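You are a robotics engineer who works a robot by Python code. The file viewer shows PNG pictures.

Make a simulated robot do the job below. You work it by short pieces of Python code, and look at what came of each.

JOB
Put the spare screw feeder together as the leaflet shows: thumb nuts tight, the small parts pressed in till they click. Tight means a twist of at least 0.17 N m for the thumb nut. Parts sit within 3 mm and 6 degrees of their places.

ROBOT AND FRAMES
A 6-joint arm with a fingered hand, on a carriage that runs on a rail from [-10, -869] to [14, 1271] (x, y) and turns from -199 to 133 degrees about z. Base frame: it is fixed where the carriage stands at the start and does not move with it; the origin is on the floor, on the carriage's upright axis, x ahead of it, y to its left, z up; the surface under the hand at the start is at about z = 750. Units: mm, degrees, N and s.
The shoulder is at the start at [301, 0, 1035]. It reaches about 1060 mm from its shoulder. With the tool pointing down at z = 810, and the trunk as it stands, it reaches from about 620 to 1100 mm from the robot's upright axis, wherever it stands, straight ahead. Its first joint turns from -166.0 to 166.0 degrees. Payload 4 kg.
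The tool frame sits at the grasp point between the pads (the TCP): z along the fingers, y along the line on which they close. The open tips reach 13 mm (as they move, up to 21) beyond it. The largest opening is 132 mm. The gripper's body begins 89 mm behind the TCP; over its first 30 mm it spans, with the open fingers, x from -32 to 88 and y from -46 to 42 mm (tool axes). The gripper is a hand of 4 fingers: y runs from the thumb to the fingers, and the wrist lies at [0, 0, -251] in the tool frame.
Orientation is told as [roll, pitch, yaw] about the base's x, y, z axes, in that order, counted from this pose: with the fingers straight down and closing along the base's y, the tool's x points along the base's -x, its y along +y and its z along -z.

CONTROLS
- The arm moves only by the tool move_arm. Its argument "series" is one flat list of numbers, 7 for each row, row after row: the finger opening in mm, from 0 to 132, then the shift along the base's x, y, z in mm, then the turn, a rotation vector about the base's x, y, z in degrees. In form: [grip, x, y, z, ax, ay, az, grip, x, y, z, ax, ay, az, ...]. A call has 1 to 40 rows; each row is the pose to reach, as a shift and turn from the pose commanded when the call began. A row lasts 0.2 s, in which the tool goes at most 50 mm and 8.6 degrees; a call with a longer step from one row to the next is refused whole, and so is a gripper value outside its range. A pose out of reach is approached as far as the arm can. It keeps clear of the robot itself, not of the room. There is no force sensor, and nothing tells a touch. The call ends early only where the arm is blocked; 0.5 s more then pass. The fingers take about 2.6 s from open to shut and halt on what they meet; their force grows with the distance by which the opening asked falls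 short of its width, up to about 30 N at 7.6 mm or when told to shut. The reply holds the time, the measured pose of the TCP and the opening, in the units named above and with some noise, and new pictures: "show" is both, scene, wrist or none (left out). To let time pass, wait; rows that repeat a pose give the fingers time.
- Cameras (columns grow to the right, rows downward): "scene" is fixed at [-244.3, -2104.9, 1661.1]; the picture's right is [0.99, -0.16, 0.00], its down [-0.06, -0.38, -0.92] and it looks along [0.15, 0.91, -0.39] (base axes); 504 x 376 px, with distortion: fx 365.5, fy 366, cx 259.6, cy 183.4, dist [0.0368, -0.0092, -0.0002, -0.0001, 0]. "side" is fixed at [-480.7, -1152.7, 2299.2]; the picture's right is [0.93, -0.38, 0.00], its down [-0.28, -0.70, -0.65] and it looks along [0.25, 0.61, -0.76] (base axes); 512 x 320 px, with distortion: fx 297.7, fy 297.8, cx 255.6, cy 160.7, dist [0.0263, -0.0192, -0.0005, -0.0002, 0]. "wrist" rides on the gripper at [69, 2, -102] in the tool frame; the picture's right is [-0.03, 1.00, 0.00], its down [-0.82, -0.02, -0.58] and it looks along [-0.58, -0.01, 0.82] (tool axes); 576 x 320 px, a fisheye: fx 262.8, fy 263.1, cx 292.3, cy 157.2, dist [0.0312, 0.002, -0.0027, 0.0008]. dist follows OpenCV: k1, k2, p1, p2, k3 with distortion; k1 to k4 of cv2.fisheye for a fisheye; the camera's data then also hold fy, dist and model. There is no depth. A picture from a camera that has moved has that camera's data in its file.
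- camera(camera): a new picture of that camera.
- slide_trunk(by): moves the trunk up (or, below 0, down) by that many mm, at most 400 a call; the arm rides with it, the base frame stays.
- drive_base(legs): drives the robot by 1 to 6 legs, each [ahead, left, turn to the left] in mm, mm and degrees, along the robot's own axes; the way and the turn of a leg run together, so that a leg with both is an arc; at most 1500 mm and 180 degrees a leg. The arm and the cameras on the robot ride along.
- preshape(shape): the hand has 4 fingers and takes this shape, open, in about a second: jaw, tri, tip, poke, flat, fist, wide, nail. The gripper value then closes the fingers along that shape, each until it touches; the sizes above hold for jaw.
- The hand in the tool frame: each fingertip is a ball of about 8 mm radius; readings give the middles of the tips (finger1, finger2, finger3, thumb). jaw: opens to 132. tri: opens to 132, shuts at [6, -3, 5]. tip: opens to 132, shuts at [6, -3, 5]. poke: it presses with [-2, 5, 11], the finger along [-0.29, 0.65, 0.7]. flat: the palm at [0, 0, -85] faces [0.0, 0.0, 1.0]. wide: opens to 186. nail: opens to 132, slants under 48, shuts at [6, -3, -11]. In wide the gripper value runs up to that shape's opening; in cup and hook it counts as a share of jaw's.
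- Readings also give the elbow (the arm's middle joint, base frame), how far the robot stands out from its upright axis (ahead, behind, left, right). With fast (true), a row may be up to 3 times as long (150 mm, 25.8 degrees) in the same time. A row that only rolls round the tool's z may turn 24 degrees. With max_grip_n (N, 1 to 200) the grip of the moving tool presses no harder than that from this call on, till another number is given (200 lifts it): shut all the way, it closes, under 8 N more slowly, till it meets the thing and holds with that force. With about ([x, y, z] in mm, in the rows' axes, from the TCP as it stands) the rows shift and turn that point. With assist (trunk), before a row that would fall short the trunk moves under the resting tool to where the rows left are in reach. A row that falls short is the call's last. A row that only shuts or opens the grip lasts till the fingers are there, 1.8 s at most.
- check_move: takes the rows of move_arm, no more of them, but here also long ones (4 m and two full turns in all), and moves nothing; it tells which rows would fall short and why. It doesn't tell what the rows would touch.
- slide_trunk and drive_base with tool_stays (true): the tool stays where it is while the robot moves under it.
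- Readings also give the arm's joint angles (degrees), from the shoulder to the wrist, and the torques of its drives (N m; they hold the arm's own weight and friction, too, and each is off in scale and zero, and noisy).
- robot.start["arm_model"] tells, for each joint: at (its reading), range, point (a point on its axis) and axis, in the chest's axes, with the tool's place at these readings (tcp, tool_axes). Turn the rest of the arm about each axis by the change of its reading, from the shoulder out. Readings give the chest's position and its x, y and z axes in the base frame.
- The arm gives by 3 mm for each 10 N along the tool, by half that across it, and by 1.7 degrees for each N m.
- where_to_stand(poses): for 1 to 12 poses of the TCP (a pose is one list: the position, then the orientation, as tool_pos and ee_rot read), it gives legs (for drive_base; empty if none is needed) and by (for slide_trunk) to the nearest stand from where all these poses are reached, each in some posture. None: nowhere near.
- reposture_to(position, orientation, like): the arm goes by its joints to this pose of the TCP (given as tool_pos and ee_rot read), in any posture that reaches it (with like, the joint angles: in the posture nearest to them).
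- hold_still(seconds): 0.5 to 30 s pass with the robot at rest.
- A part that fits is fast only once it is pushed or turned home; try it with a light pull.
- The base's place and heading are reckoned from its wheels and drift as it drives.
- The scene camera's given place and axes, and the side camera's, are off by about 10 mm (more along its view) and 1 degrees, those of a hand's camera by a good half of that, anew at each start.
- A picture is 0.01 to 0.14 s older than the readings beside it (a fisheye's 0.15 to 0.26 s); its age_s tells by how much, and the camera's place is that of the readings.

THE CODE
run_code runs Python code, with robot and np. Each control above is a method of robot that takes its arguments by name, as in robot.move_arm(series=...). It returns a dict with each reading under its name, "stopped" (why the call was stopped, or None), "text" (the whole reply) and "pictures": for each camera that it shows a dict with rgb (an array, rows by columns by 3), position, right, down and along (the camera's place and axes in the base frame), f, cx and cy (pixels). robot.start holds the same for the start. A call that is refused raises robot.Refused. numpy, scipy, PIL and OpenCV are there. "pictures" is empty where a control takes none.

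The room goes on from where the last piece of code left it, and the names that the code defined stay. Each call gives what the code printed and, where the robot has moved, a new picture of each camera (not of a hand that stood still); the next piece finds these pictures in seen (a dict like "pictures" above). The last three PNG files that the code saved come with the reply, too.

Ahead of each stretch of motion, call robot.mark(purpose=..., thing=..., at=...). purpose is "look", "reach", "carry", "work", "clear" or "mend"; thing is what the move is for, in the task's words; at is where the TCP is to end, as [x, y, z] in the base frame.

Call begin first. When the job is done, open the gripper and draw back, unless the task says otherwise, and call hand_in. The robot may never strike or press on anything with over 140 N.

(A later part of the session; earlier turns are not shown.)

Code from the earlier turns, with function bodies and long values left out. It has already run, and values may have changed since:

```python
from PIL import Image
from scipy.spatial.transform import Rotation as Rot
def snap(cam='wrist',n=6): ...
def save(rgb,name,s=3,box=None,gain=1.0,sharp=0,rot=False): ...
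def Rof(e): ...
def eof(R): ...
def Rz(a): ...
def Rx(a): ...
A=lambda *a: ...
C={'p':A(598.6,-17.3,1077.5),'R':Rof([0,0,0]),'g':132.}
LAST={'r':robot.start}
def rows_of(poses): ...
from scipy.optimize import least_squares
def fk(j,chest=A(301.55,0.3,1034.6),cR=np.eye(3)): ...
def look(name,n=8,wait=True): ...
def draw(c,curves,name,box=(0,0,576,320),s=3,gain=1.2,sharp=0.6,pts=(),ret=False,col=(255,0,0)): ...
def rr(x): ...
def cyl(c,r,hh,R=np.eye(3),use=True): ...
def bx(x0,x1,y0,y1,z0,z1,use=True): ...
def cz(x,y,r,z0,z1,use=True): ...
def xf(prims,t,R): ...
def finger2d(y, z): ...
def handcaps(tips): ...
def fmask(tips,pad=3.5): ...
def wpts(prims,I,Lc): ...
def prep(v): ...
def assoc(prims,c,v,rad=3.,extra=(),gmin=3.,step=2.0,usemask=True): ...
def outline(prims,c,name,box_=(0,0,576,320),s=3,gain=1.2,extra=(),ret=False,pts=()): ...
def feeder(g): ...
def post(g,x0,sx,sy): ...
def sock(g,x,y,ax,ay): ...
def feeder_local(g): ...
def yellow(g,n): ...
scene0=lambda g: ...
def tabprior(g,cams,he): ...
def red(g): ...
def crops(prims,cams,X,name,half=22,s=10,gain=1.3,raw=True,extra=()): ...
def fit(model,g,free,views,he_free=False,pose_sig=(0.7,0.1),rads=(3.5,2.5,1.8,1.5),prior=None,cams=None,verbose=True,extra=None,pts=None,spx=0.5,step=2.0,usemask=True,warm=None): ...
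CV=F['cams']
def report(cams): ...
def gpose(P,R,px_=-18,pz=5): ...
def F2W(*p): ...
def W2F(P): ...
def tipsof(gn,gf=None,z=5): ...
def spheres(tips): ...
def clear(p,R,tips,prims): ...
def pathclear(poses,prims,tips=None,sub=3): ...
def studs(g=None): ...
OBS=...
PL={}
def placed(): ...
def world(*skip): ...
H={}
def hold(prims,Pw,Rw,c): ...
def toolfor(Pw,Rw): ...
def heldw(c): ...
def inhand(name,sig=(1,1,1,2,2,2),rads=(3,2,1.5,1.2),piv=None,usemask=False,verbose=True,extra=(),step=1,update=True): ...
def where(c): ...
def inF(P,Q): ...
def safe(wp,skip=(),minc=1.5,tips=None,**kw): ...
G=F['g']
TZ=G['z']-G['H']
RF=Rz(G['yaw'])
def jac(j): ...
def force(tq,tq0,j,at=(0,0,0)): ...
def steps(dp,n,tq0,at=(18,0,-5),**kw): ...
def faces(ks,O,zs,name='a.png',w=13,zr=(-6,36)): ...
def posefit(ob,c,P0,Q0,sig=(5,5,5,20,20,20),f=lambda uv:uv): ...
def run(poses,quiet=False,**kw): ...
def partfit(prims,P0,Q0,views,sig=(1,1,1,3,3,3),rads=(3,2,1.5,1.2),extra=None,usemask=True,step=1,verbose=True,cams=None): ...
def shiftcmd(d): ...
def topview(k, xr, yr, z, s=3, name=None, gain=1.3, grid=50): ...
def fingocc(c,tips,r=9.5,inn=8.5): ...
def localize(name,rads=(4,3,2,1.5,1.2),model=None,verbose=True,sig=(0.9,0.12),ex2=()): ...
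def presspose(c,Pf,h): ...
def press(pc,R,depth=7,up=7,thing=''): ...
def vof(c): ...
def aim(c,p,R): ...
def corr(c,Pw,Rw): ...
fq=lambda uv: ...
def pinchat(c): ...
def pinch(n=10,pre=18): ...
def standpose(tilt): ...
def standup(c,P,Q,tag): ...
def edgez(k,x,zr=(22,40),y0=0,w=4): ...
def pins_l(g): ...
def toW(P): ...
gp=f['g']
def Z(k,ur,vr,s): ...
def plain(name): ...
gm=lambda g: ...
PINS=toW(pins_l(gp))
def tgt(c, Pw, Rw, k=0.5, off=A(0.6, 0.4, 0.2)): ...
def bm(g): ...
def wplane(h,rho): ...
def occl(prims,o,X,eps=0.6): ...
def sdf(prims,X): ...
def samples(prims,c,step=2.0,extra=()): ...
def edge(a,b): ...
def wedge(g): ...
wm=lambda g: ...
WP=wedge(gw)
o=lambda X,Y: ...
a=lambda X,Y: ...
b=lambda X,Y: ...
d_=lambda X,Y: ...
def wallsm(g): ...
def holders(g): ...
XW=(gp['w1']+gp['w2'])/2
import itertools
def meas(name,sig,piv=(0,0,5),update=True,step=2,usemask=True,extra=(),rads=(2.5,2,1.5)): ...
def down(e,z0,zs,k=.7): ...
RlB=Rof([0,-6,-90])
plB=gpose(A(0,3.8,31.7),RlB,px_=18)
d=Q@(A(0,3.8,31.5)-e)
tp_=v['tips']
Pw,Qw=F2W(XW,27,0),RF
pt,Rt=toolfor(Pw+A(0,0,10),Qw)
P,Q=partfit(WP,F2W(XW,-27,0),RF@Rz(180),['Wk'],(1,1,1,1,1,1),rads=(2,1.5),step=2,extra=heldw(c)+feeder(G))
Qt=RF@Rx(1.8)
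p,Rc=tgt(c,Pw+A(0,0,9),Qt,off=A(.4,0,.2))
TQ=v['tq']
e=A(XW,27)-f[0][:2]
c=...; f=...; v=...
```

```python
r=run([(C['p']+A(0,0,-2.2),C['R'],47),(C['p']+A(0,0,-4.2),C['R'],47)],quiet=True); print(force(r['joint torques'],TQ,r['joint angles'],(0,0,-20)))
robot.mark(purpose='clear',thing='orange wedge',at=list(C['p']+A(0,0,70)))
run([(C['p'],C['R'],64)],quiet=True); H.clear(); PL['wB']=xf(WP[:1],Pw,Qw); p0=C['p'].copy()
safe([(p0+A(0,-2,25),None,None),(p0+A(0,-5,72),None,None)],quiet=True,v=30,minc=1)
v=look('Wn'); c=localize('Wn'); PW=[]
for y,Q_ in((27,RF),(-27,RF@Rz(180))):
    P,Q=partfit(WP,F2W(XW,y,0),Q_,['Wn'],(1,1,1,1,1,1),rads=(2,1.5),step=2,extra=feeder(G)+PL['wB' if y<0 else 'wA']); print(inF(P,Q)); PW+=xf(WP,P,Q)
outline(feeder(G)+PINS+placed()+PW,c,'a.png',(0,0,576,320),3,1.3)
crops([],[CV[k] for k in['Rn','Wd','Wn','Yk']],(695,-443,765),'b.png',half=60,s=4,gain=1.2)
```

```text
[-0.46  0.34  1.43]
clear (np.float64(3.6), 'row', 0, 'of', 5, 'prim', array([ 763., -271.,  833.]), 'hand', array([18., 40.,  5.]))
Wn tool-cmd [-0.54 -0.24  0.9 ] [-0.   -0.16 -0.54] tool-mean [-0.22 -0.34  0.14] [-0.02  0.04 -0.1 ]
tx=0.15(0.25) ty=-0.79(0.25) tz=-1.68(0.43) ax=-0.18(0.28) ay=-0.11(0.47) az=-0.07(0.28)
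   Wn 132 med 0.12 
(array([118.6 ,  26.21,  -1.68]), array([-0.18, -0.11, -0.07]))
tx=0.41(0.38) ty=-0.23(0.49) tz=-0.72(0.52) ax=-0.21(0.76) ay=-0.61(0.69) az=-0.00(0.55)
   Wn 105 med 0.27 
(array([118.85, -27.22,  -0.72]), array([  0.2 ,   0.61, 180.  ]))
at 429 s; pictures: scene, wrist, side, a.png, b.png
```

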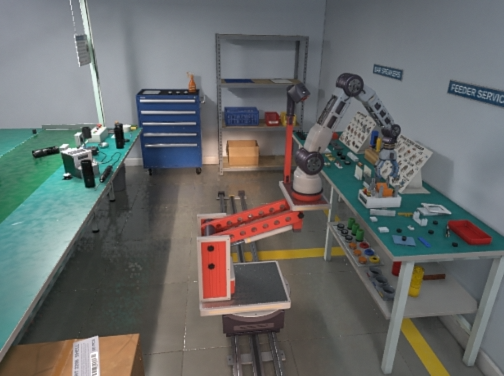

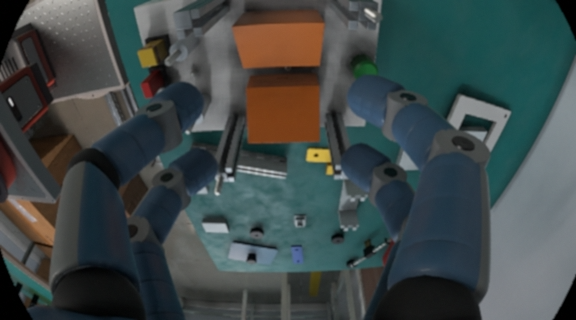

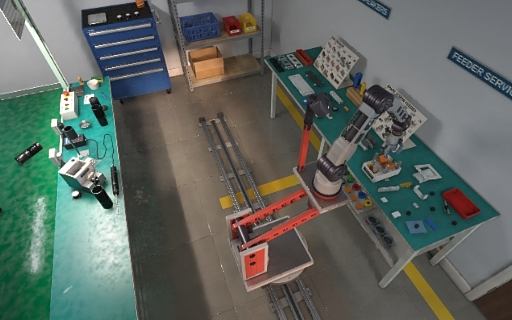

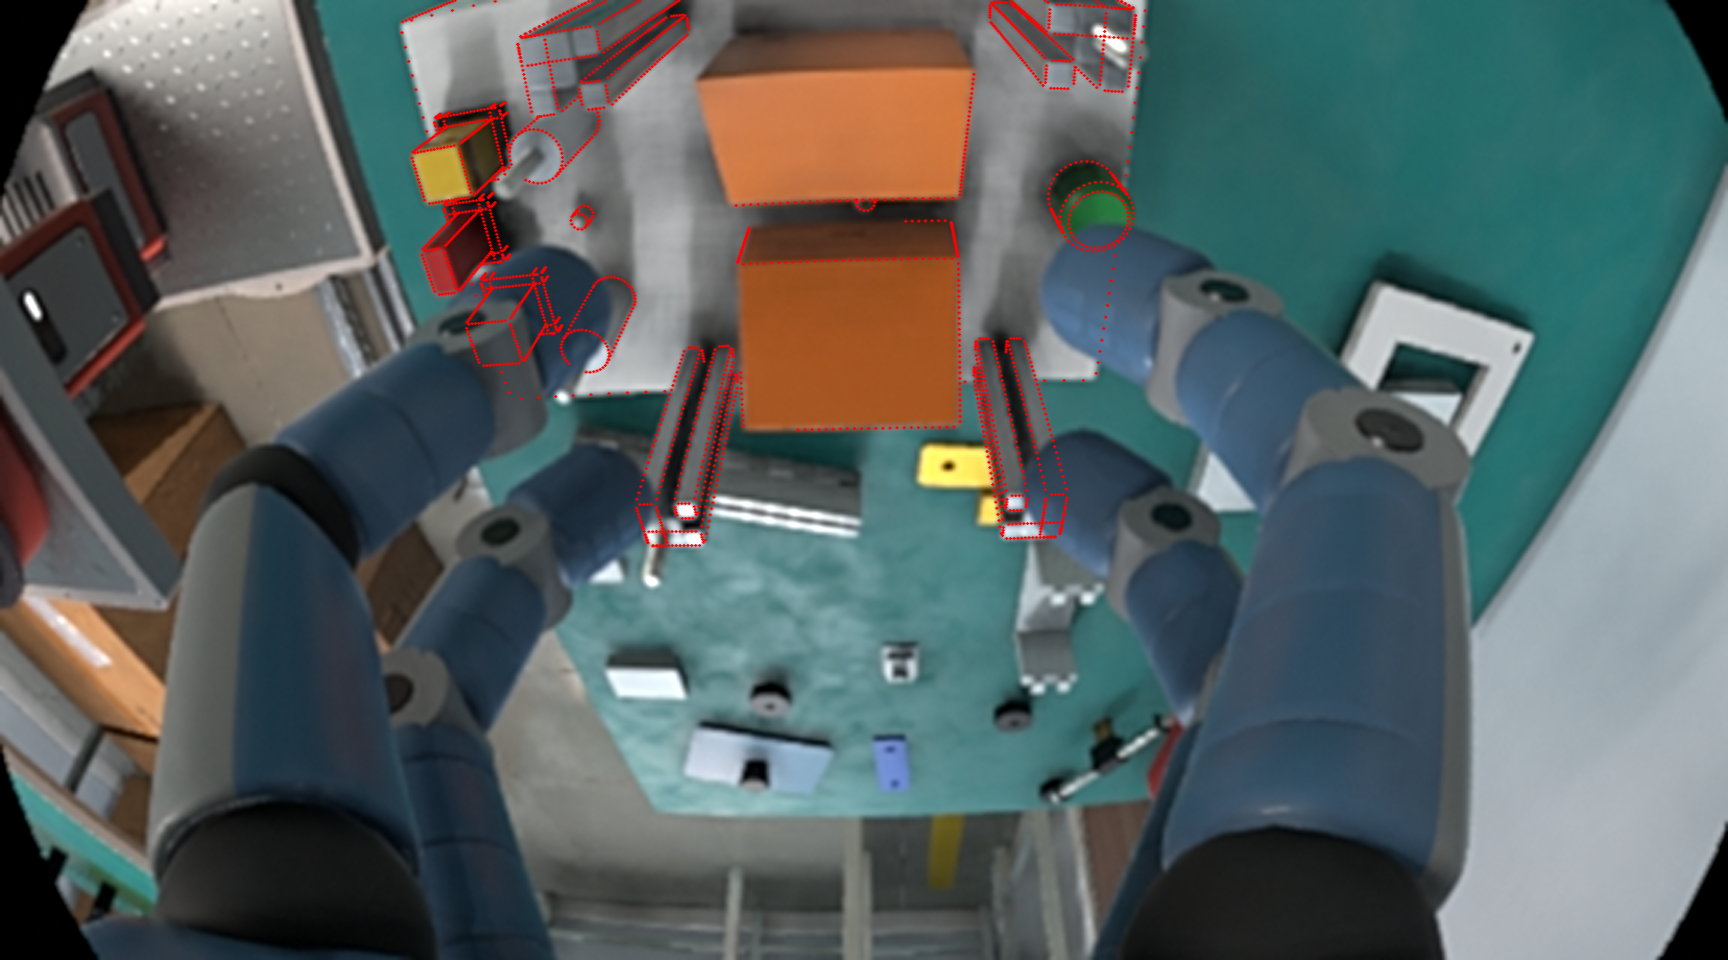

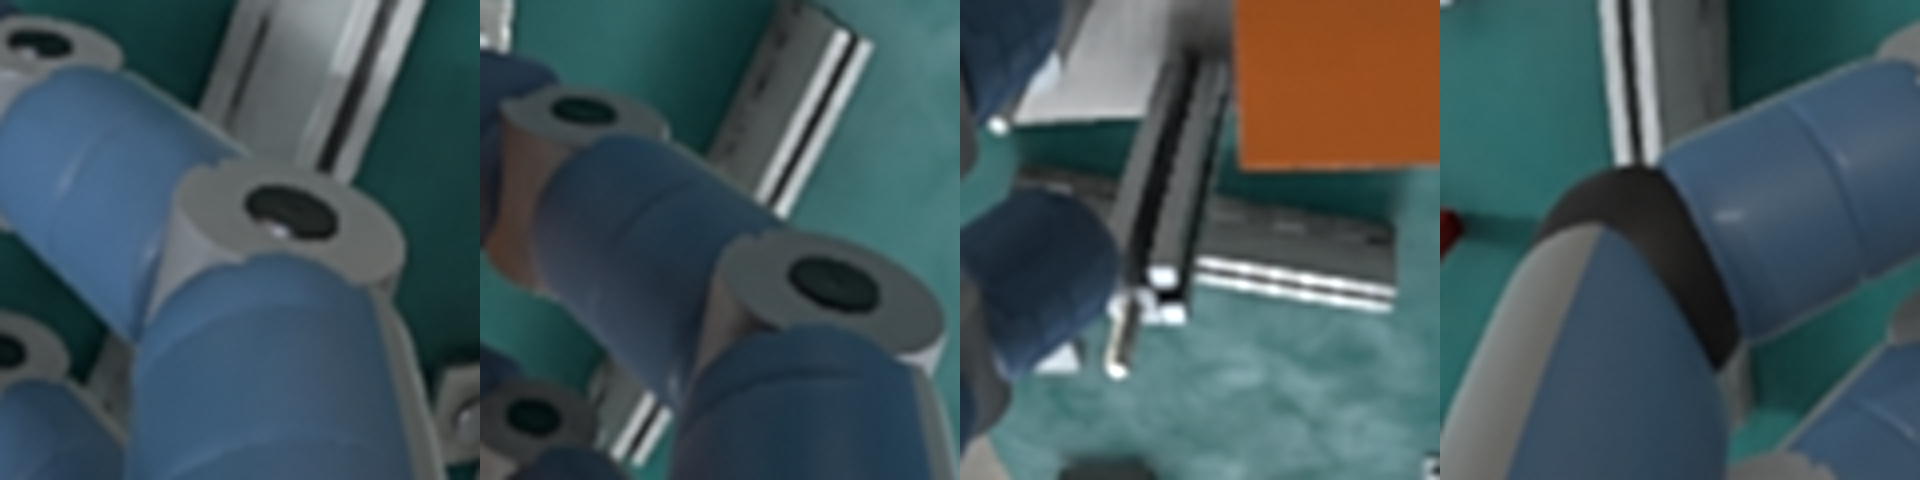

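```python
def rail_l(g):
    L,W,h,s,d=g['L']/2,g['W']/2,g['h'],g['s']/2,g['d']
    return [bx(-L,L,-W,-s,0,h),bx(-L,L,s,W,0,h),bx(-L,L,-s,s,0,h-d,False)]
rm=lambda g:xf(rail_l(g),A(g['x'],g['y'],TZ),Rz(g['yaw']))
gr=dict(x=695,y=-443,yaw=-15,L=133,W=14,h=28,s=4,d=10)
ks=['Rn','Ro','Wd','We','Wn','Yk','Yg','Rv','Rb']
ex=lambda k:feeder(G)+(heldw(CV[k]) if False else [])
f=fit(rm,gr,[k for k in gr if k!='d'],ks,cams=CV,rads=(5,3,2,1.5,1.2),extra=ex,prior=dict(s=1)); gr=f['g']
row=[]
for k,b in(('Rn',(370,20,500,190)),('Wd',(360,50,490,220)),('Yg',(100,55,230,225)),('Wn',(180,90,310,260))): row.append(outline(rm(gr),CV[k],'',b,4,1.3,extra=feeder(G),ret=True))
Image.fromarray(np.hstack(row)).save('a.png')
Image.fromarray(np.hstack([Z('L4',(255,335),(180,280),8),Z('L4',(335,415),(180,280),8),Z('L1',(285,365),(180,280),8)])).save('b.png')
```

```text
x=694.60(0.09) y=-443.28(0.06) yaw=-15.42(0.08) L=130.23(0.19) W=10.79(0.13) h=27.58(0.08) s=3.03(0.12)
   Rn 59 med 0.1 
   Ro 61 med 0.12 
   Wd 72 med 0.24 
   We 58 med 0.37 
   Wn 89 med 0.35 
   Yk 55 med 0.15 
   Yg 62 med 0.16 
   Rv 59 med 0.19 
   Rb 55 med 0.12
at 429 s; pictures: b.png
```

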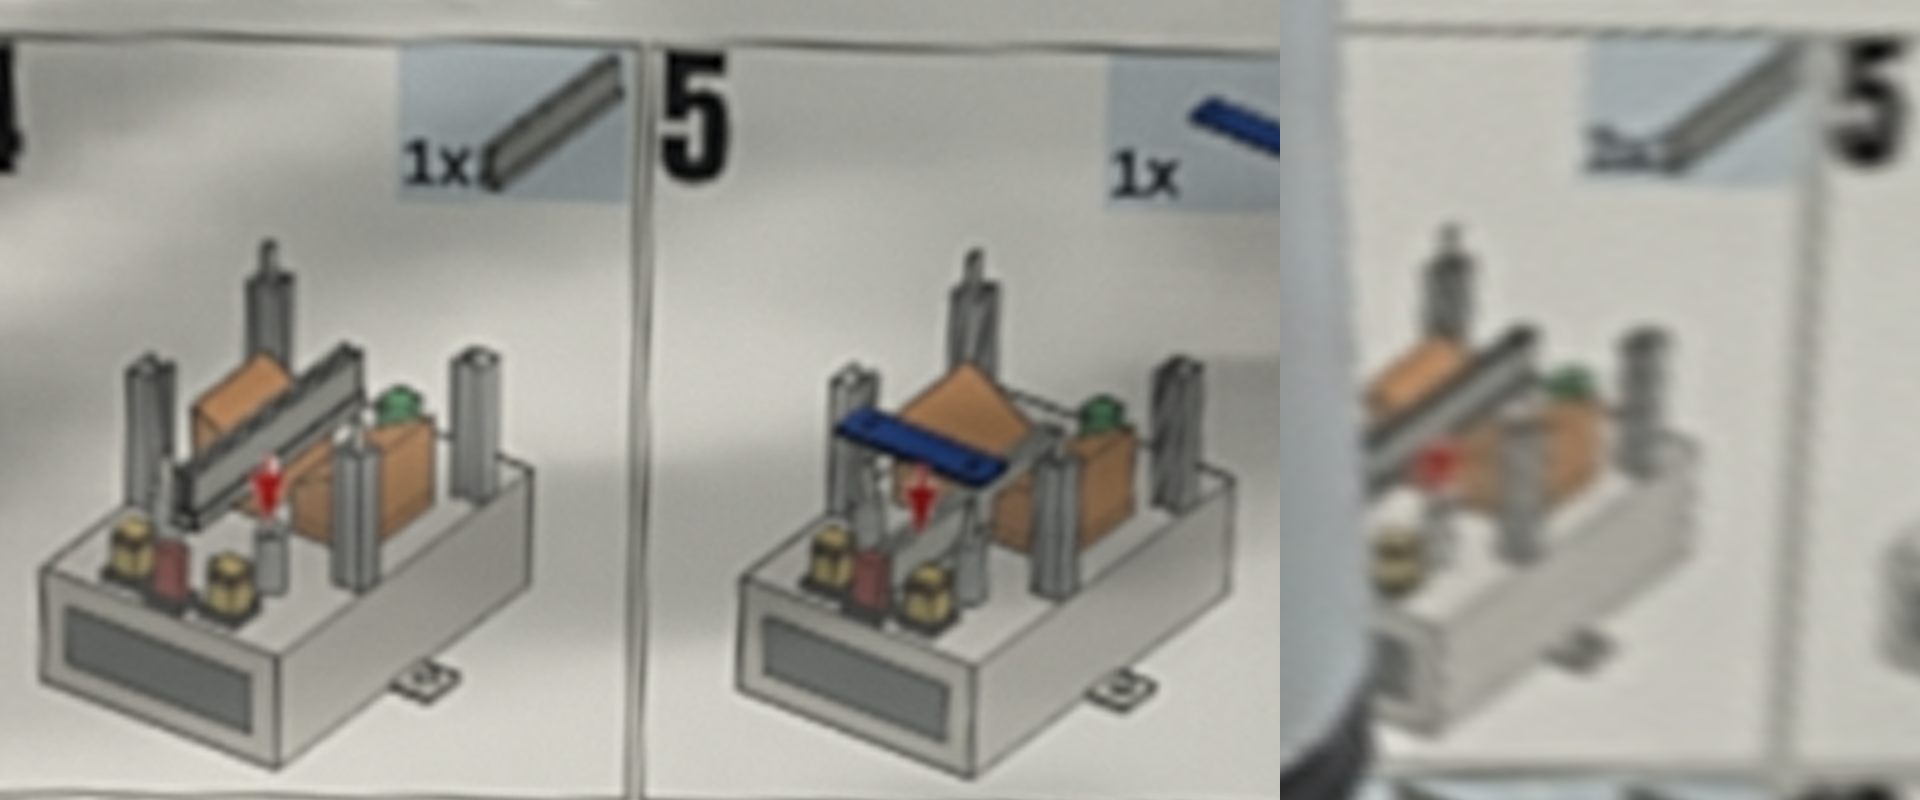

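```python
row=[]
for k,b in(('Rn',(380,20,490,190)),('Wd',(360,50,470,220)),('Yg',(110,55,220,225)),('We',(400,60,510,230))): row.append(np.vstack([draw(CV[k],[],'',b,4,1.3,ret=True),outline(rm(gr),CV[k],'',b,4,1.3,extra=feeder(G),ret=True)]))
Image.fromarray(np.hstack(row)).save('a.png')
XR=(gp['r1']+gp['r2'])/2; FD=feeder(G)[1:]+studs()+placed()+toW([cz(G['ox'],s*G['oy'],2.5,30,52) for s in(-1,1)])
for hz in(21,23,24.5):
    print(hz,[(x,float(clear(gpose(F2W(x,0,hz),Rof([0,0,G['yaw']]),px_=0),Rof([0,0,G['yaw']]),tipsof(16),FD)[0].round(1))) for x in range(44,112,4)])
```

```text
21 [(44, -6.4), (48, -5.9), (52, -5.9), (56, -7.7), (60, -10.1), (64, -11.7), (68, -10.2), (72, -9.4), (76, -13.4), (80, -15.5), (84, -15.5), (88, -15.5), (92, -15.5), (96, -15.5), (100, -15.5), (104, -15.5), (108, -15.5)]
23 [(44, -6.4), (48, -5.9), (52, -5.9), (56, -7.0), (60, -9.7), (64, -9.7), (68, -9.7), (72, -9.4), (76, -13.4), (80, -13.8), (84, -13.8), (88, -13.8), (92, -13.8), (96, -13.8), (100, -13.8), (104, -13.8), (108, -13.8)]
24.5 [(44, -6.4), (48, -5.9), (52, -5.9), (56, -6.5), (60, -8.2), (64, -10.5), (68, -8.2), (72, -9.4), (76, -12.5), (80, -12.5), (84, -12.5), (88, -12.5), (92, -12.5), (96, -12.5), (100, -12.5), (104, -12.5), (108, -12.5)]
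at 429 s; pictures: a.png
```

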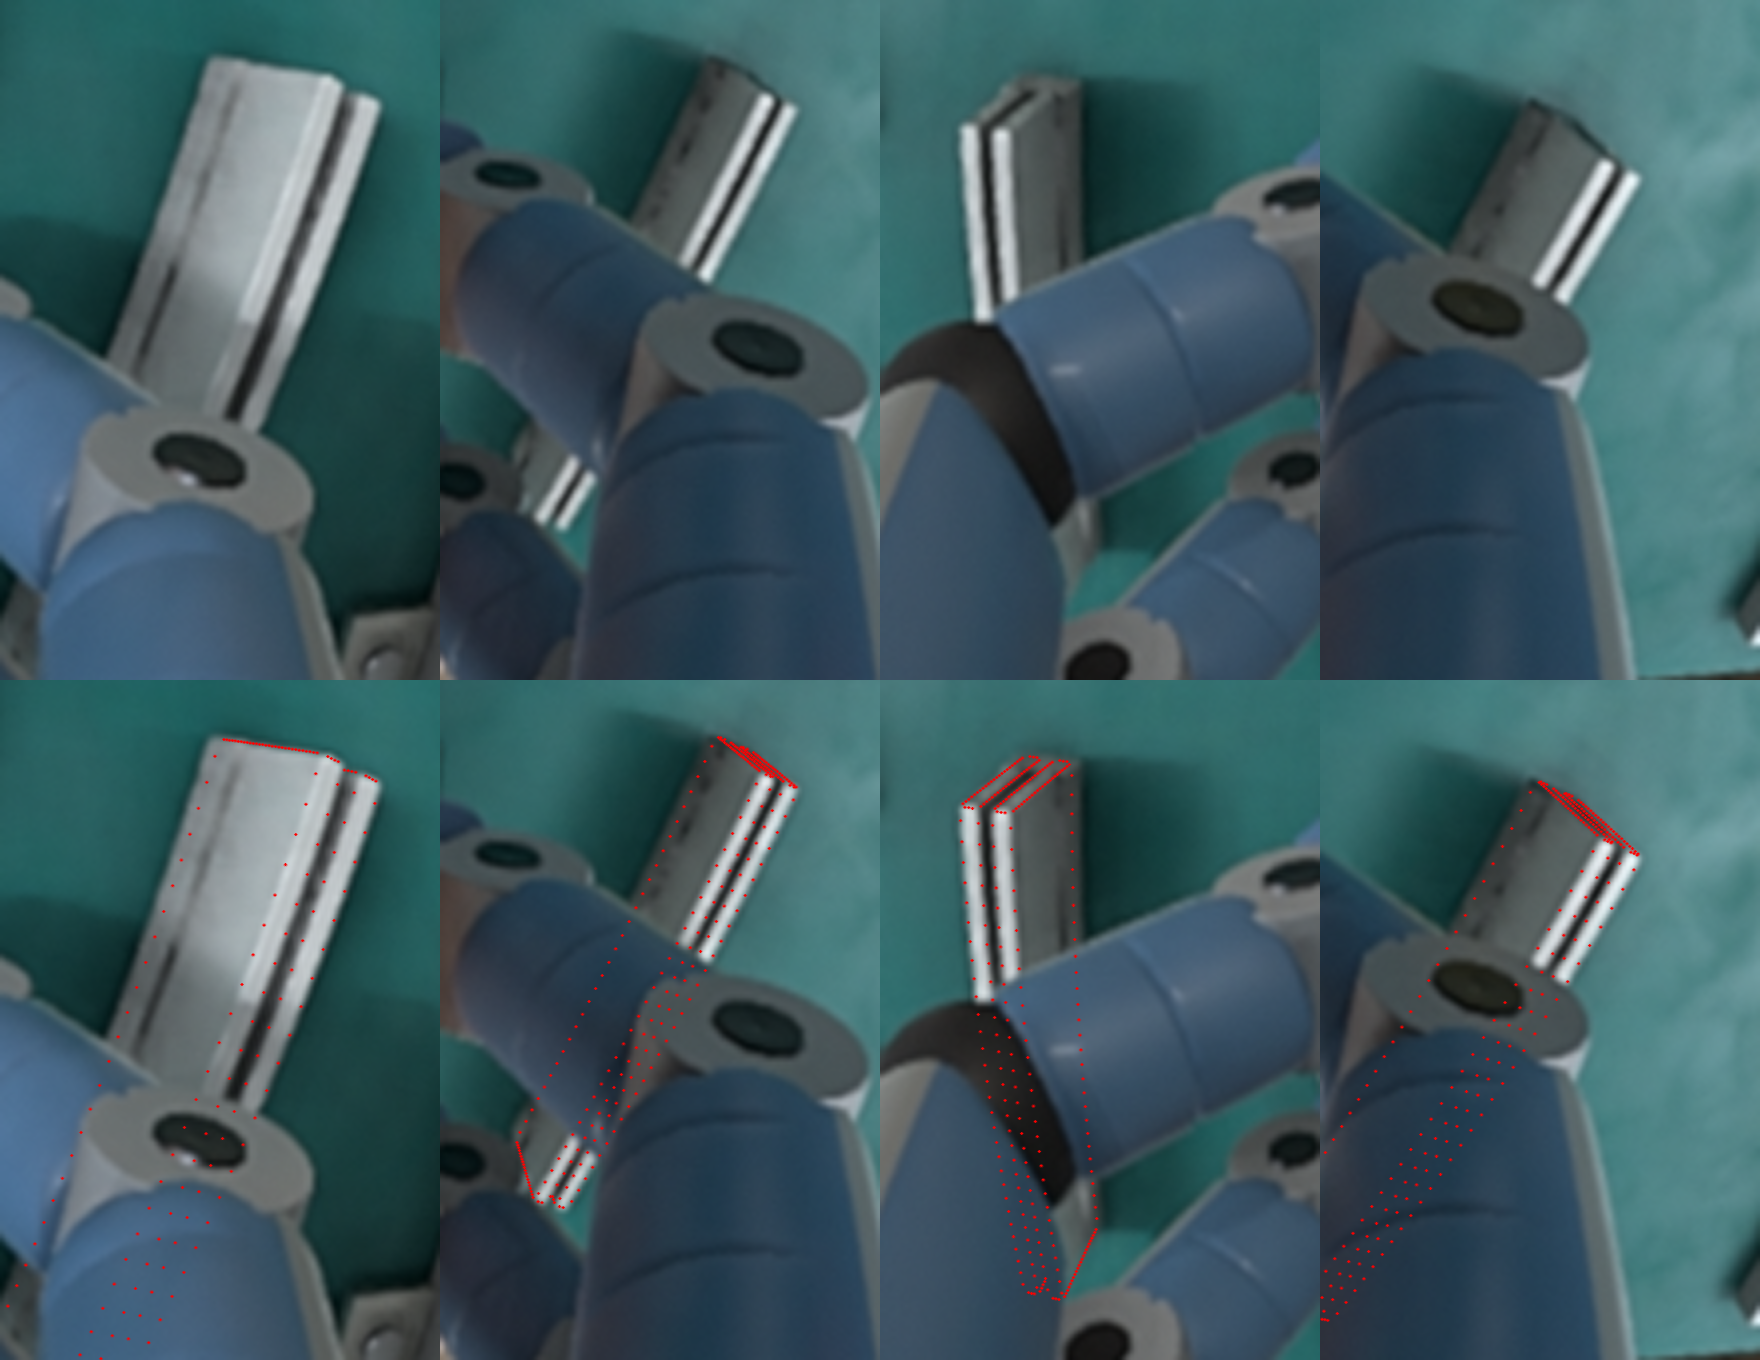

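```python
def tp2(gh,gfree,hp,zf=5):
    t=tipsof(gh,gfree) if hp>0 else tipsof(gfree,gh)
    for q in t:
        if np.sign(q[0])!=np.sign(hp): q[2]=zf
    return t
res=[]
for x,hz,pit in itertools.product(range(62,90,2),(21,23.5),list(range(-60,-9,5))+list(range(10,65,5))):
    hp=18 if pit<0 else -18; R_=Rof([0,pit,G['yaw']]); p_=gpose(F2W(x,0,hz),R_,px_=hp)
    a=clear(p_,R_,tp2(8,-4,hp,2),FD); b=clear(p_,R_,tipsof(14),FD)
    res.append((min(a[0],b[0]),a[0],b[0],x,hz,pit))
for r in sorted(res,reverse=True)[:14]: print(np.round(r,1))
print('leaning back:')
for r in sorted([r for r in res if r[5]>0],reverse=True)[:6]: print(np.round(r,1))
print(finger2d(13,5),finger2d(6,2))
```

```text
[  1.4   2.2   1.4  78.   23.5 -35. ]
[  1.4   3.2   1.4  76.   23.5 -30. ]
[  1.3   2.1   1.3  80.   23.5 -35. ]
[  1.3   1.6   1.3  74.   23.5 -30. ]
[  1.    1.9   1.   78.   23.5 -30. ]
[  0.8   1.2   0.8  80.   23.5 -40. ]
[  0.7   0.9   0.7  76.   23.5 -35. ]
[  0.1   0.1   0.1  82.   23.5 -35. ]
[  0.1   0.1   0.1  82.   21.  -35. ]
[  0.1   0.1   0.1  82.   23.5 -40. ]
[  0.1   0.1   0.6  78.   23.5 -40. ]
[  0.1   1.8   0.1  80.   21.  -35. ]
[  0.1   0.1   0.4  72.   23.5 -30. ]
[ -0.2   0.1  -0.2  82.   21.  -40. ]
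leaning back:
[-3.8 -3.1 -3.8 62.  23.5 30. ]
[-4.2 -3.9 -4.2 62.  23.5 35. ]
[-4.4 -4.3 -4.4 64.  23.5 30. ]
[-4.6 -4.6 -3.8 62.  21.  30. ]
[-4.7 -3.7 -4.7 64.  23.5 25. ]
[-4.9 -4.9 -4.7 64.  21.  25. ]
[[ 28.   -90.  ]
 [ 40.83 -40.64]
 [ 28.47  -4.39]
 [ 13.     5.  ]] [[ 28.   -90.  ]
 [ 38.63 -40.12]
 [ 22.53  -5.37]
 [  6.     2.  ]]
at 429 s; pictures: none, as the robot has not moved
```

```python
def rail_l2(g):
    L,W,h,s,Wf,hf=g['L']/2,g['W']/2,g['h'],g['s']/2,g['Wf']/2,g['hf']
    return [bx(-L,L,-W,-s,hf,h,'nobot'),bx(-L,L,s,W,hf,h,'nobot'),bx(-L,L,-Wf,Wf,0,hf)]
rm=lambda g:xf(rail_l2(g),A(g['x'],g['y'],TZ),Rz(g['yaw']))
gr.update(Wf=14,hf=7,W=10.5); gr.pop('d',None)
f=fit(rm,gr,list(gr),ks,cams=CV,rads=(2,1.5,1.2),extra=ex,prior=dict(s=1,hf=1.5)); gr=f['g']; RAIL=rail_l2(gr)
Pr,Qr=A(gr['x'],gr['y'],TZ),Rz(gr['yaw']); OBS['rail']=xf(RAIL,Pr,Qr)
def reach(ps):
    P_=[(p,R,C['g']) for p,R in ps]; return robot.check_move(series=rows_of(P_))['text'][:260]
for x,pit in((78,30),(78,32),(80,35)):
    Rl=Rof([0,pit,0]); pl=gpose(A(XR-x,0,23.5),Rl); Qw=RF@Rz(180); Pw=F2W(XR,0,0)
    print(x,pit,clear(Pw+Qw@pl,Qw@Rl,tp2(8,-4,-18,2),FD)[0],clear(Pw+Qw@pl,Qw@Rl,tipsof(14),FD),reach([(Pw+Qw@pl+A(0,0,80),Rof([0,pit,-130])),(Pw+Qw@pl+A(0,0,40),Qw@Rl),(Pw+Qw@pl-A(0,0,2),Qw@Rl)]))
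```

```text
x=694.58(0.09) y=-443.26(0.06) yaw=-15.41(0.08) L=130.08(0.18) W=10.78(0.13) h=27.58(0.08) s=3.01(0.12) Wf=14.59(0.19) hf=8.38(0.29)
   Rn 79 med 0.1 
   Ro 83 med 0.11 
   Wd 80 med 0.22 
   We 68 med 0.32 
   Wn 100 med 0.26 
   Yk 66 med 0.11 
   Yg 72 med 0.16 
   Rv 67 med 0.17 
   Rb 80 med 0.13 
78 30 1.8544478897789691 (np.float64(0.9815477692948313), np.int64(22), array([-18.  , -38.62, -30.07])) would fall short: row 2, 3 (row 2: joint 4 at its end (1 is at the shoulder); short by 6.0 mm and 8.0 degrees; another posture of the arm reaches the last pose; with assist the robot looks for a place from which the rows are in reach)
fingertips at the last po
78 32 2.975902188407481 (np.float64(1.5380937093940439), np.int64(22), array([-18.  , -38.62, -30.07])) would fall short: row 2, 3 (row 2: joint 3, 4 at its end (1 is at the shoulder); short by 7.0 mm and 8.0 degrees; another posture of the arm reaches the last pose; with assist the robot looks for a place from which the rows are in reach)
fingertips at the last
80 35 2.1423428927654555 (np.float64(1.2804151251078615), np.int64(22), array([-18.  , -38.62, -30.07])) would fall short: row 2, 3 (row 2: joint 3, 4 at its end (1 is at the shoulder); short by 9.0 mm and 11.0 degrees; the last pose is in reach with the trunk moved by 50.0 mm; with assist the robot looks for a place from which the rows are in reach)
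fingertips a
at 429 s; pictures: scene, wrist, side
```

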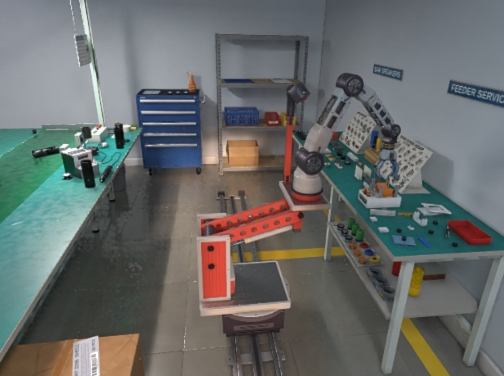

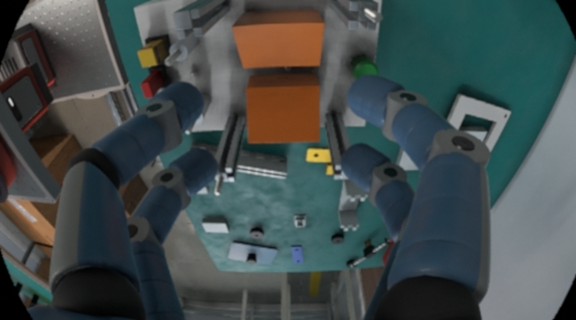

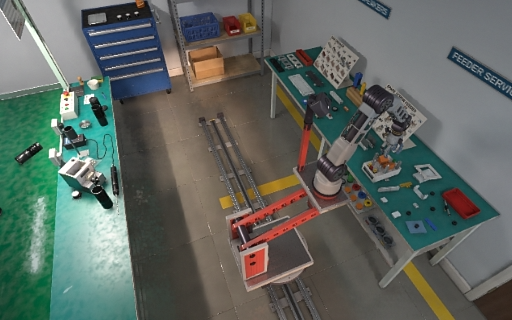

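```python
print(robot.start['arm_model'])
sc=snap('scene',6); sd=snap('side',6)
save(sc['rgb'],'a.png',8,box=(190,140,380,300),gain=1.2); save(sd['rgb'],'b.png',8,box=(230,110,400,270),gain=1.2)
```

```text
{'at': [3.31, -13.2, 0.0, 129.03, 0.0, 64.17, -93.31], 'range': [[-164.0, 164.0], [-84.0, 118.0], [0.0, 0.0], [2.0, 147.0], [-164.0, 164.0], [-115.0, 115.0], [-172.0, 172.0]], 'point': [[0.0, 0.0, -162.5], [0.0, 0.0, 0.0], [-29.0, 1.7, 123.8], [-57.7, 3.3, 421.9], [67.8, -3.9, 405.6], [297.6, -17.2, 294.2], [297.6, -17.2, 224.2]], 'axis': [[0.0, 0.0, -1.0], [0.0578, 0.9983, 0.0], [0.0, 0.0, 0.0], [0.0578, 0.9983, 0.0], [0.8986, -0.052, -0.4357], [0.0578, 0.9983, 0.0], [0.0, 0.0, -1.0]], 'slides': [False, False, False, False, False, False, False], 'tcp': [297.6, -17.2, 42.8], 'tool_axes': [[-1.0, 0.0, 0.0], [0.0, 1.0, 0.0], [0.0, 0.0, -1.0]]}
at 429 s; pictures: a.png, b.png
```

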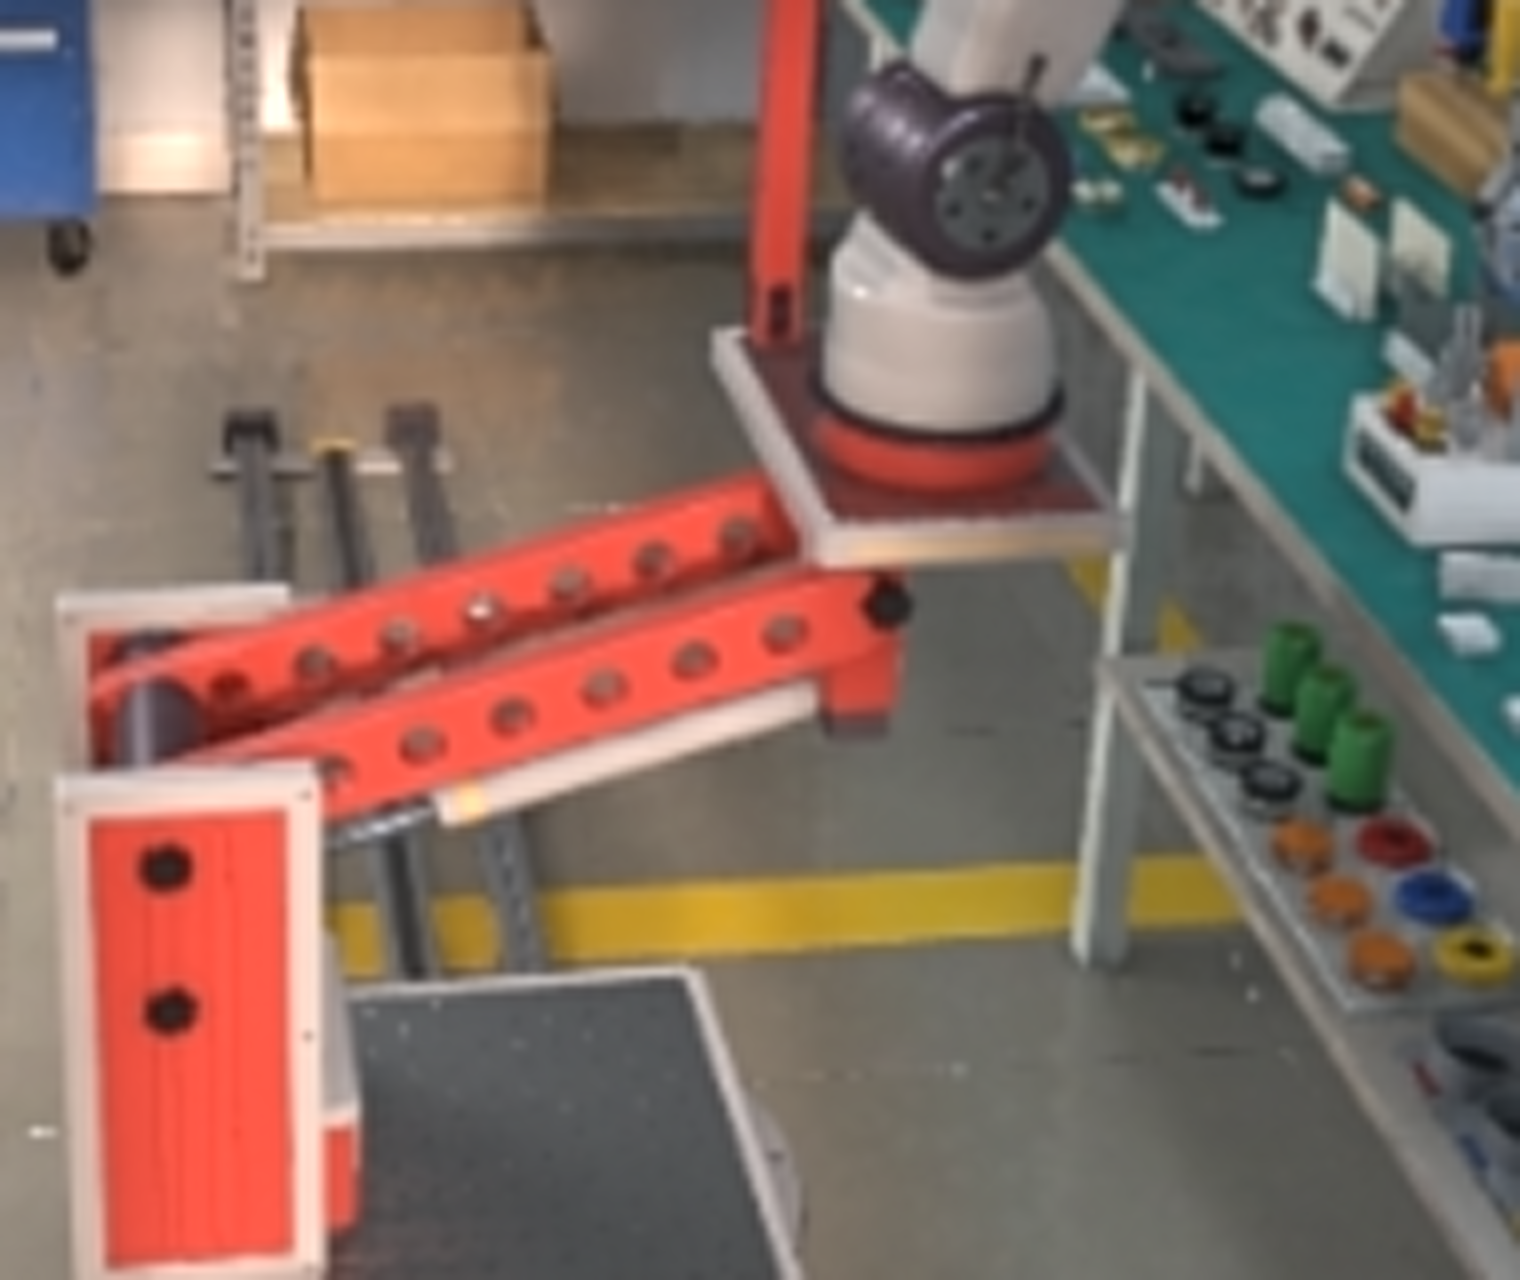

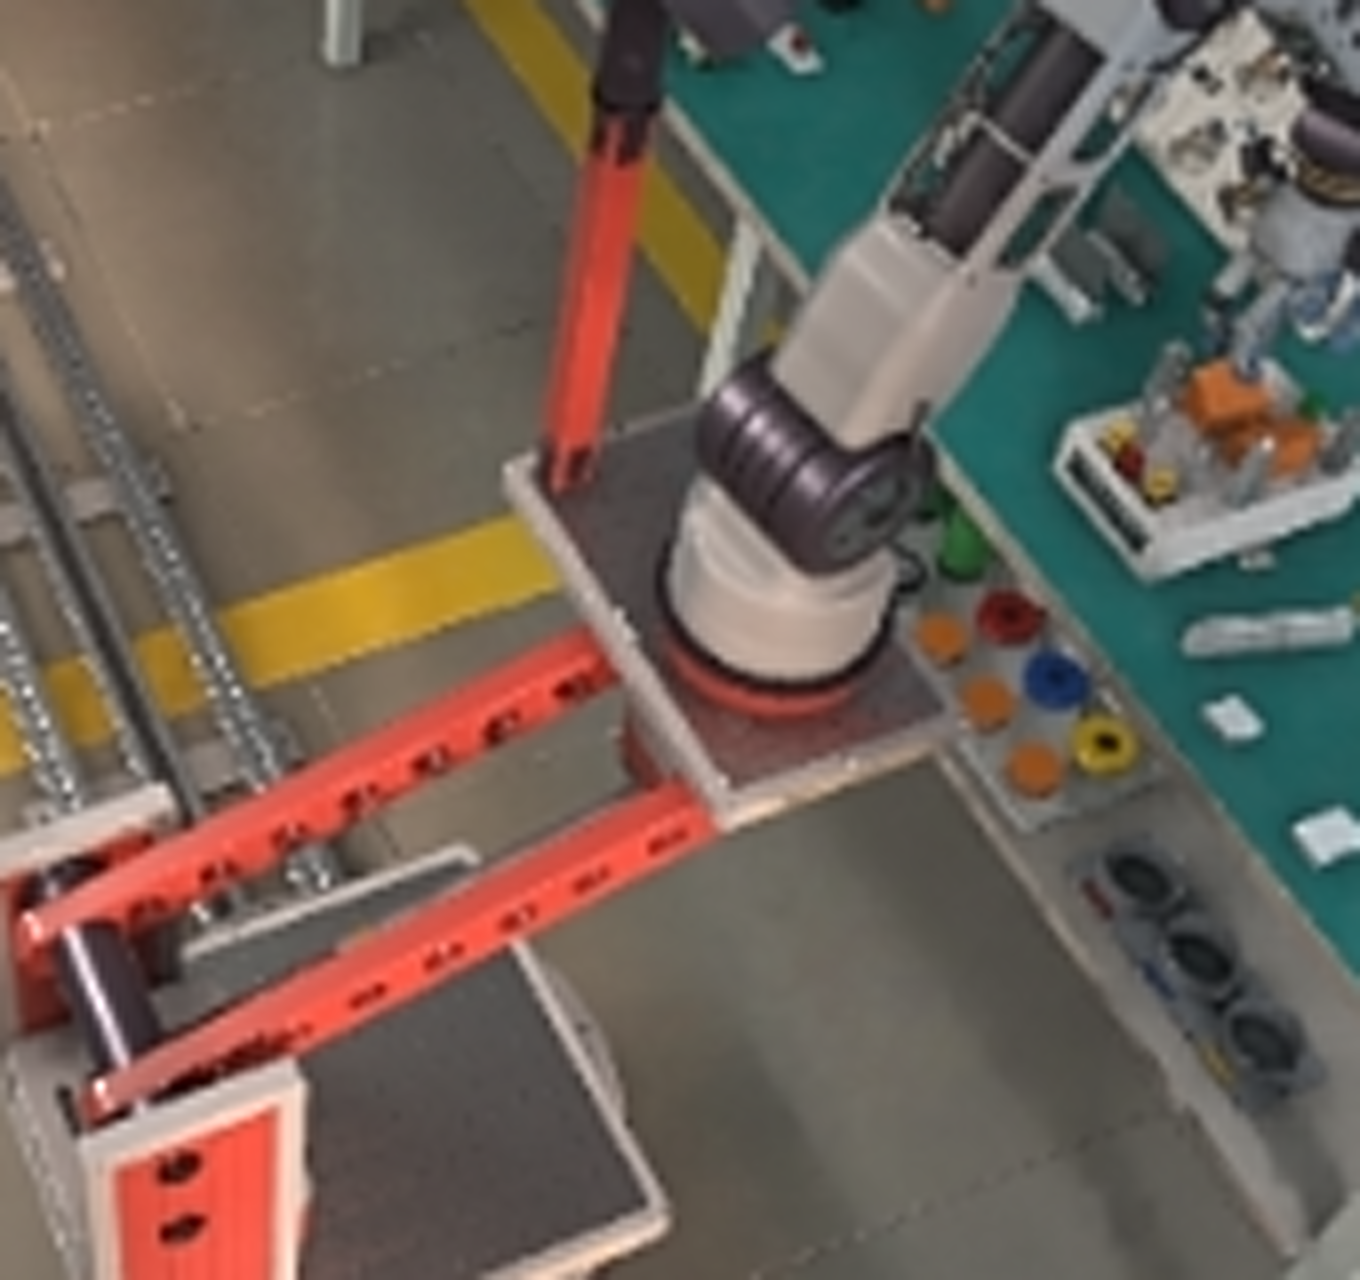

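```python
def ik(p,R,j0,chest):
    idx=[0,1,3,4,5,6]
    def f(x):
        j=np.array(j0,float); j[idx]=x; a,b=fk(j,chest); return np.r_[a-p,Rot.from_matrix(b@R.T).as_rotvec(degrees=True)*5]
    s=least_squares(f,A(j0)[idx]); j=np.array(j0,float); j[idx]=s.x; return j,s.cost
j0=A(LAST['r']['joint angles']); print(j0,fk(j0,A(LAST['r']['chest position']))[0],LAST['r']['tool_pos'])
Rl=Rof([0,33,0]); pl=gpose(A(XR-78.5,0,23.5),Rl); Qw=RF@Rz(180); Pw=F2W(XR,0,0)
for dz,dx in((0,0),(-100,18),(-150,20),(-200,16),(-250,8)):
    ch=A(297+dx,-331,1034.5+dz); print(dz)
    for nm,p,R,jj in(('seat',Pw+Qw@pl,Qw@Rl,[0,10,0,130,0,20,90]),('seat0',*(lambda R:(gpose(F2W(78.5,0,23.5),R,px_=18),R))(Rof([0,-33,-.8])),[0,10,0,130,0,20,-90]),('pick0',*(lambda R:(gpose(Pr+A(-5,1,23.5),R,px_=18),R))(Rof([0,-33,-15.4])),[0,10,0,130,0,20,-90]),('nut',A(888,-778,765),Rof([0,0,-30]),j0),('cream',A(838,87,815),Rof([0,0,-90]),j0),('frame',A(1010,-430,790),Rof([0,0,0]),j0)):
        j,cst=ik(p,R,jj,ch); print('  ',nm,j.round(0),round(cst,2))
```

```text
[ -8.   20.4   0.  116.6  -8.5  44.3  15.1] [ 762.77 -289.93  921.17] [762.7, -290.3, 920.9]
0
   seat [ -7.  20.   0. 148.  11. -21.  86.] 0.0
   seat0 [ -7.  20.   0. 148.  11. -21. -94.] 0.0
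   pick0 [ 16.  31.   0. 150.  -1. -35. -90.] 0.0
   nut [ 37.  65.   0.  57.  -0.  58. -97.] 0.0
   cream [-38.  52.   0.  75.  -0.  53.  38.] 0.0
   frame [  8.  59.   0.  64.   0.  56. -98.] 0.0
-100
   seat [ -7.   2.   0. 146.  77.  -4.  19.] 0.0
   seat0 [  -7.    2.    0.  146.   77.   -4. -160.] 0.0
   pick0 [ 17.  10.   0. 152.  -3. -15. -88.] 0.0
   nut [ 38.  55.   0.  61.   0.  64. -98.] 0.0
   cream [-39.  44.   0.  75.   0.  61.  39.] 0.0
   frame [  8.  50.   0.  68.   0.  63. -98.] 0.0
-150
   seat [ -7.  -5.   0. 143. -25.  10. 121.] 0.0
   seat0 [ -7.  -5.   0. 143. -25.  10. -59.] 0.0
   pick0 [ 17.   1.   0. 150. -14.  -4. -78.] 0.0
   nut [ 38.  52.   0.  59.   0.  69. -98.] 0.0
   cream [-39.  41.   0.  73.  -0.  67.  39.] 0.0
   frame [  8.  47.   0.  65.   0.  68. -98.] 0.0
-200
   seat [ -7. -10.   0. 138. -13.  20. 109.] 0.0
   seat0 [ -7. -10.   0. 138. -13.  20. -71.] 0.0
   pick0 [ 17.  -6.   0. 146.   7.   7. -98.] 0.0
   nut [ 38.  51.   0.  54.   0.  76. -98.] 0.0
   cream [-39.  39.   0.  68.   0.  73.  39.] 0.0
   frame [  8.  46.   0.  60.  -0.  75. -98.] 0.0
-250
   seat [ -7. -12.   0. 132.  -9.  28. 104.] 0.0
   seat0 [ -7. -12.   0. 132.  -9.  28. -76.] 0.0
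   pick0 [ 16. -11.   0. 140.   2.  17. -93.] 0.0
   nut [ 37.  51.   0.  45.  -0.  84. -97.] 0.0
   cream [-38.  39.   0.  60.  -0.  81.  38.] 0.0
   frame [  8.  46.   0.  51.   0.  83. -98.] 0.0
at 429 s; pictures: none, as the robot has not moved
```

```python
RlR=Rof([0,33,0]); plR=gpose(A(XR-78.5,0,23.5),RlR); pg,Rg=Pr+Qr@plR,Qr@RlR; print(pg,eof(Rg))
robot.mark(purpose='reach',thing='rail',at=list(pg))
safe([(C['p']+A(0,-15,22),None,55),(A(725,-420,925),Rof([0,18,-45]),35),(pg+A(4,0,75),Rg,26),(pg+A(0,0,45),Rg,26)],quiet=True)
r=robot.slide_trunk(by=-200,tool_stays=True); LAST['r']=r; print(r['text']); print(C['p'],eof(C['R']))
```

```text
[ 687.41 -441.28  787.59] [  0.    33.   -15.41]
clear (np.float64(24.8), 'row', 10, 'of', 15, 'prim', array([ 714., -355.,  889.]), 'hand', array([18., 38., -5.]))
t: 436.2
tool_pos: [688.4, -439.1, 832.4]
ee_rot: [0.3, 32.8, -15.6]
grip_width: 27.1
shape: tip
fingertips: [[18.8, 20.9, 4.7], [-18.2, 22.1, 4.8], [-17.9, -20.9, 5.2], [17.9, -21.7, 5.5]]
joint angles: [16.3, 21.2, 0.0, 101.9, 0.0, 89.6, -90.5]
joint torques: [0.13, -17.91, 0.12, -4.52, -0.04, 0.7, 0.02]
elbow: [494.2, -381.1, 1216.0]
trunk travel left (down, up): [-150.0, 478.0]
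robot x, y, heading: [-1.1, -330.9, 0.0]
stands out: [885.0, 300.0, 1833.0, 770.0]
chest position: [311.7, -329.8, 835.3]
chest axes: [[1.0, 0.0019, 0.0], [-0.0019, 1.0, 0.0], [0.0, 0.0, 1.0]]
[ 687.41 -441.28  832.59] [  0.    33.   -15.41]
at 436 s; pictures: scene, wrist, side
```

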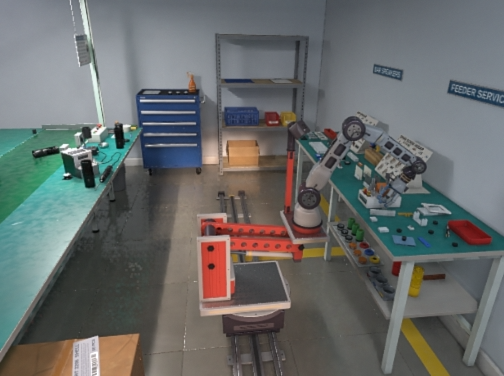

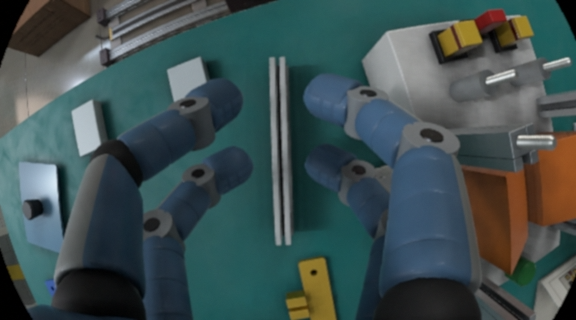

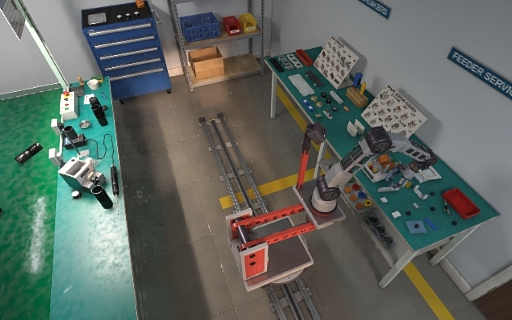

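```python
v=look('Xa'); c=localize('Xa',sig=(2,.2),rads=(5,4,3,2,1.5,1.2))
P,Q=partfit(RAIL,Pr,Qr,['Xa'],(3,3,.01,.01,.01,3),rads=(4,3,2,1.5),step=2); print(P,eof(Q@np.diag([-1,1,-1.])),(pinchat(c)-P)@Q)
outline(xf(RAIL,P,Q)+feeder(G)+placed(),c,'a.png',(0,0,576,320),3,1.3)
```

```text
Xa tool-cmd [-4.98  3.12 52.15] [ 0.24 -0.13 -0.35] tool-mean [-1.94  1.43  2.84] [0.1  0.06 0.01]
tx=0.32(1.82) ty=0.30(0.49) tz=-0.00(0.01) ax=-0.00(0.01) ay=0.00(0.01) az=-0.10(0.19)
   Xa 146 med 0.84 
[ 694.91 -442.96  750.1 ] [ -0.    -0.   -15.52] [ -0.92   1.3  120.67]
at 437 s; pictures: scene, wrist, side, a.png
```

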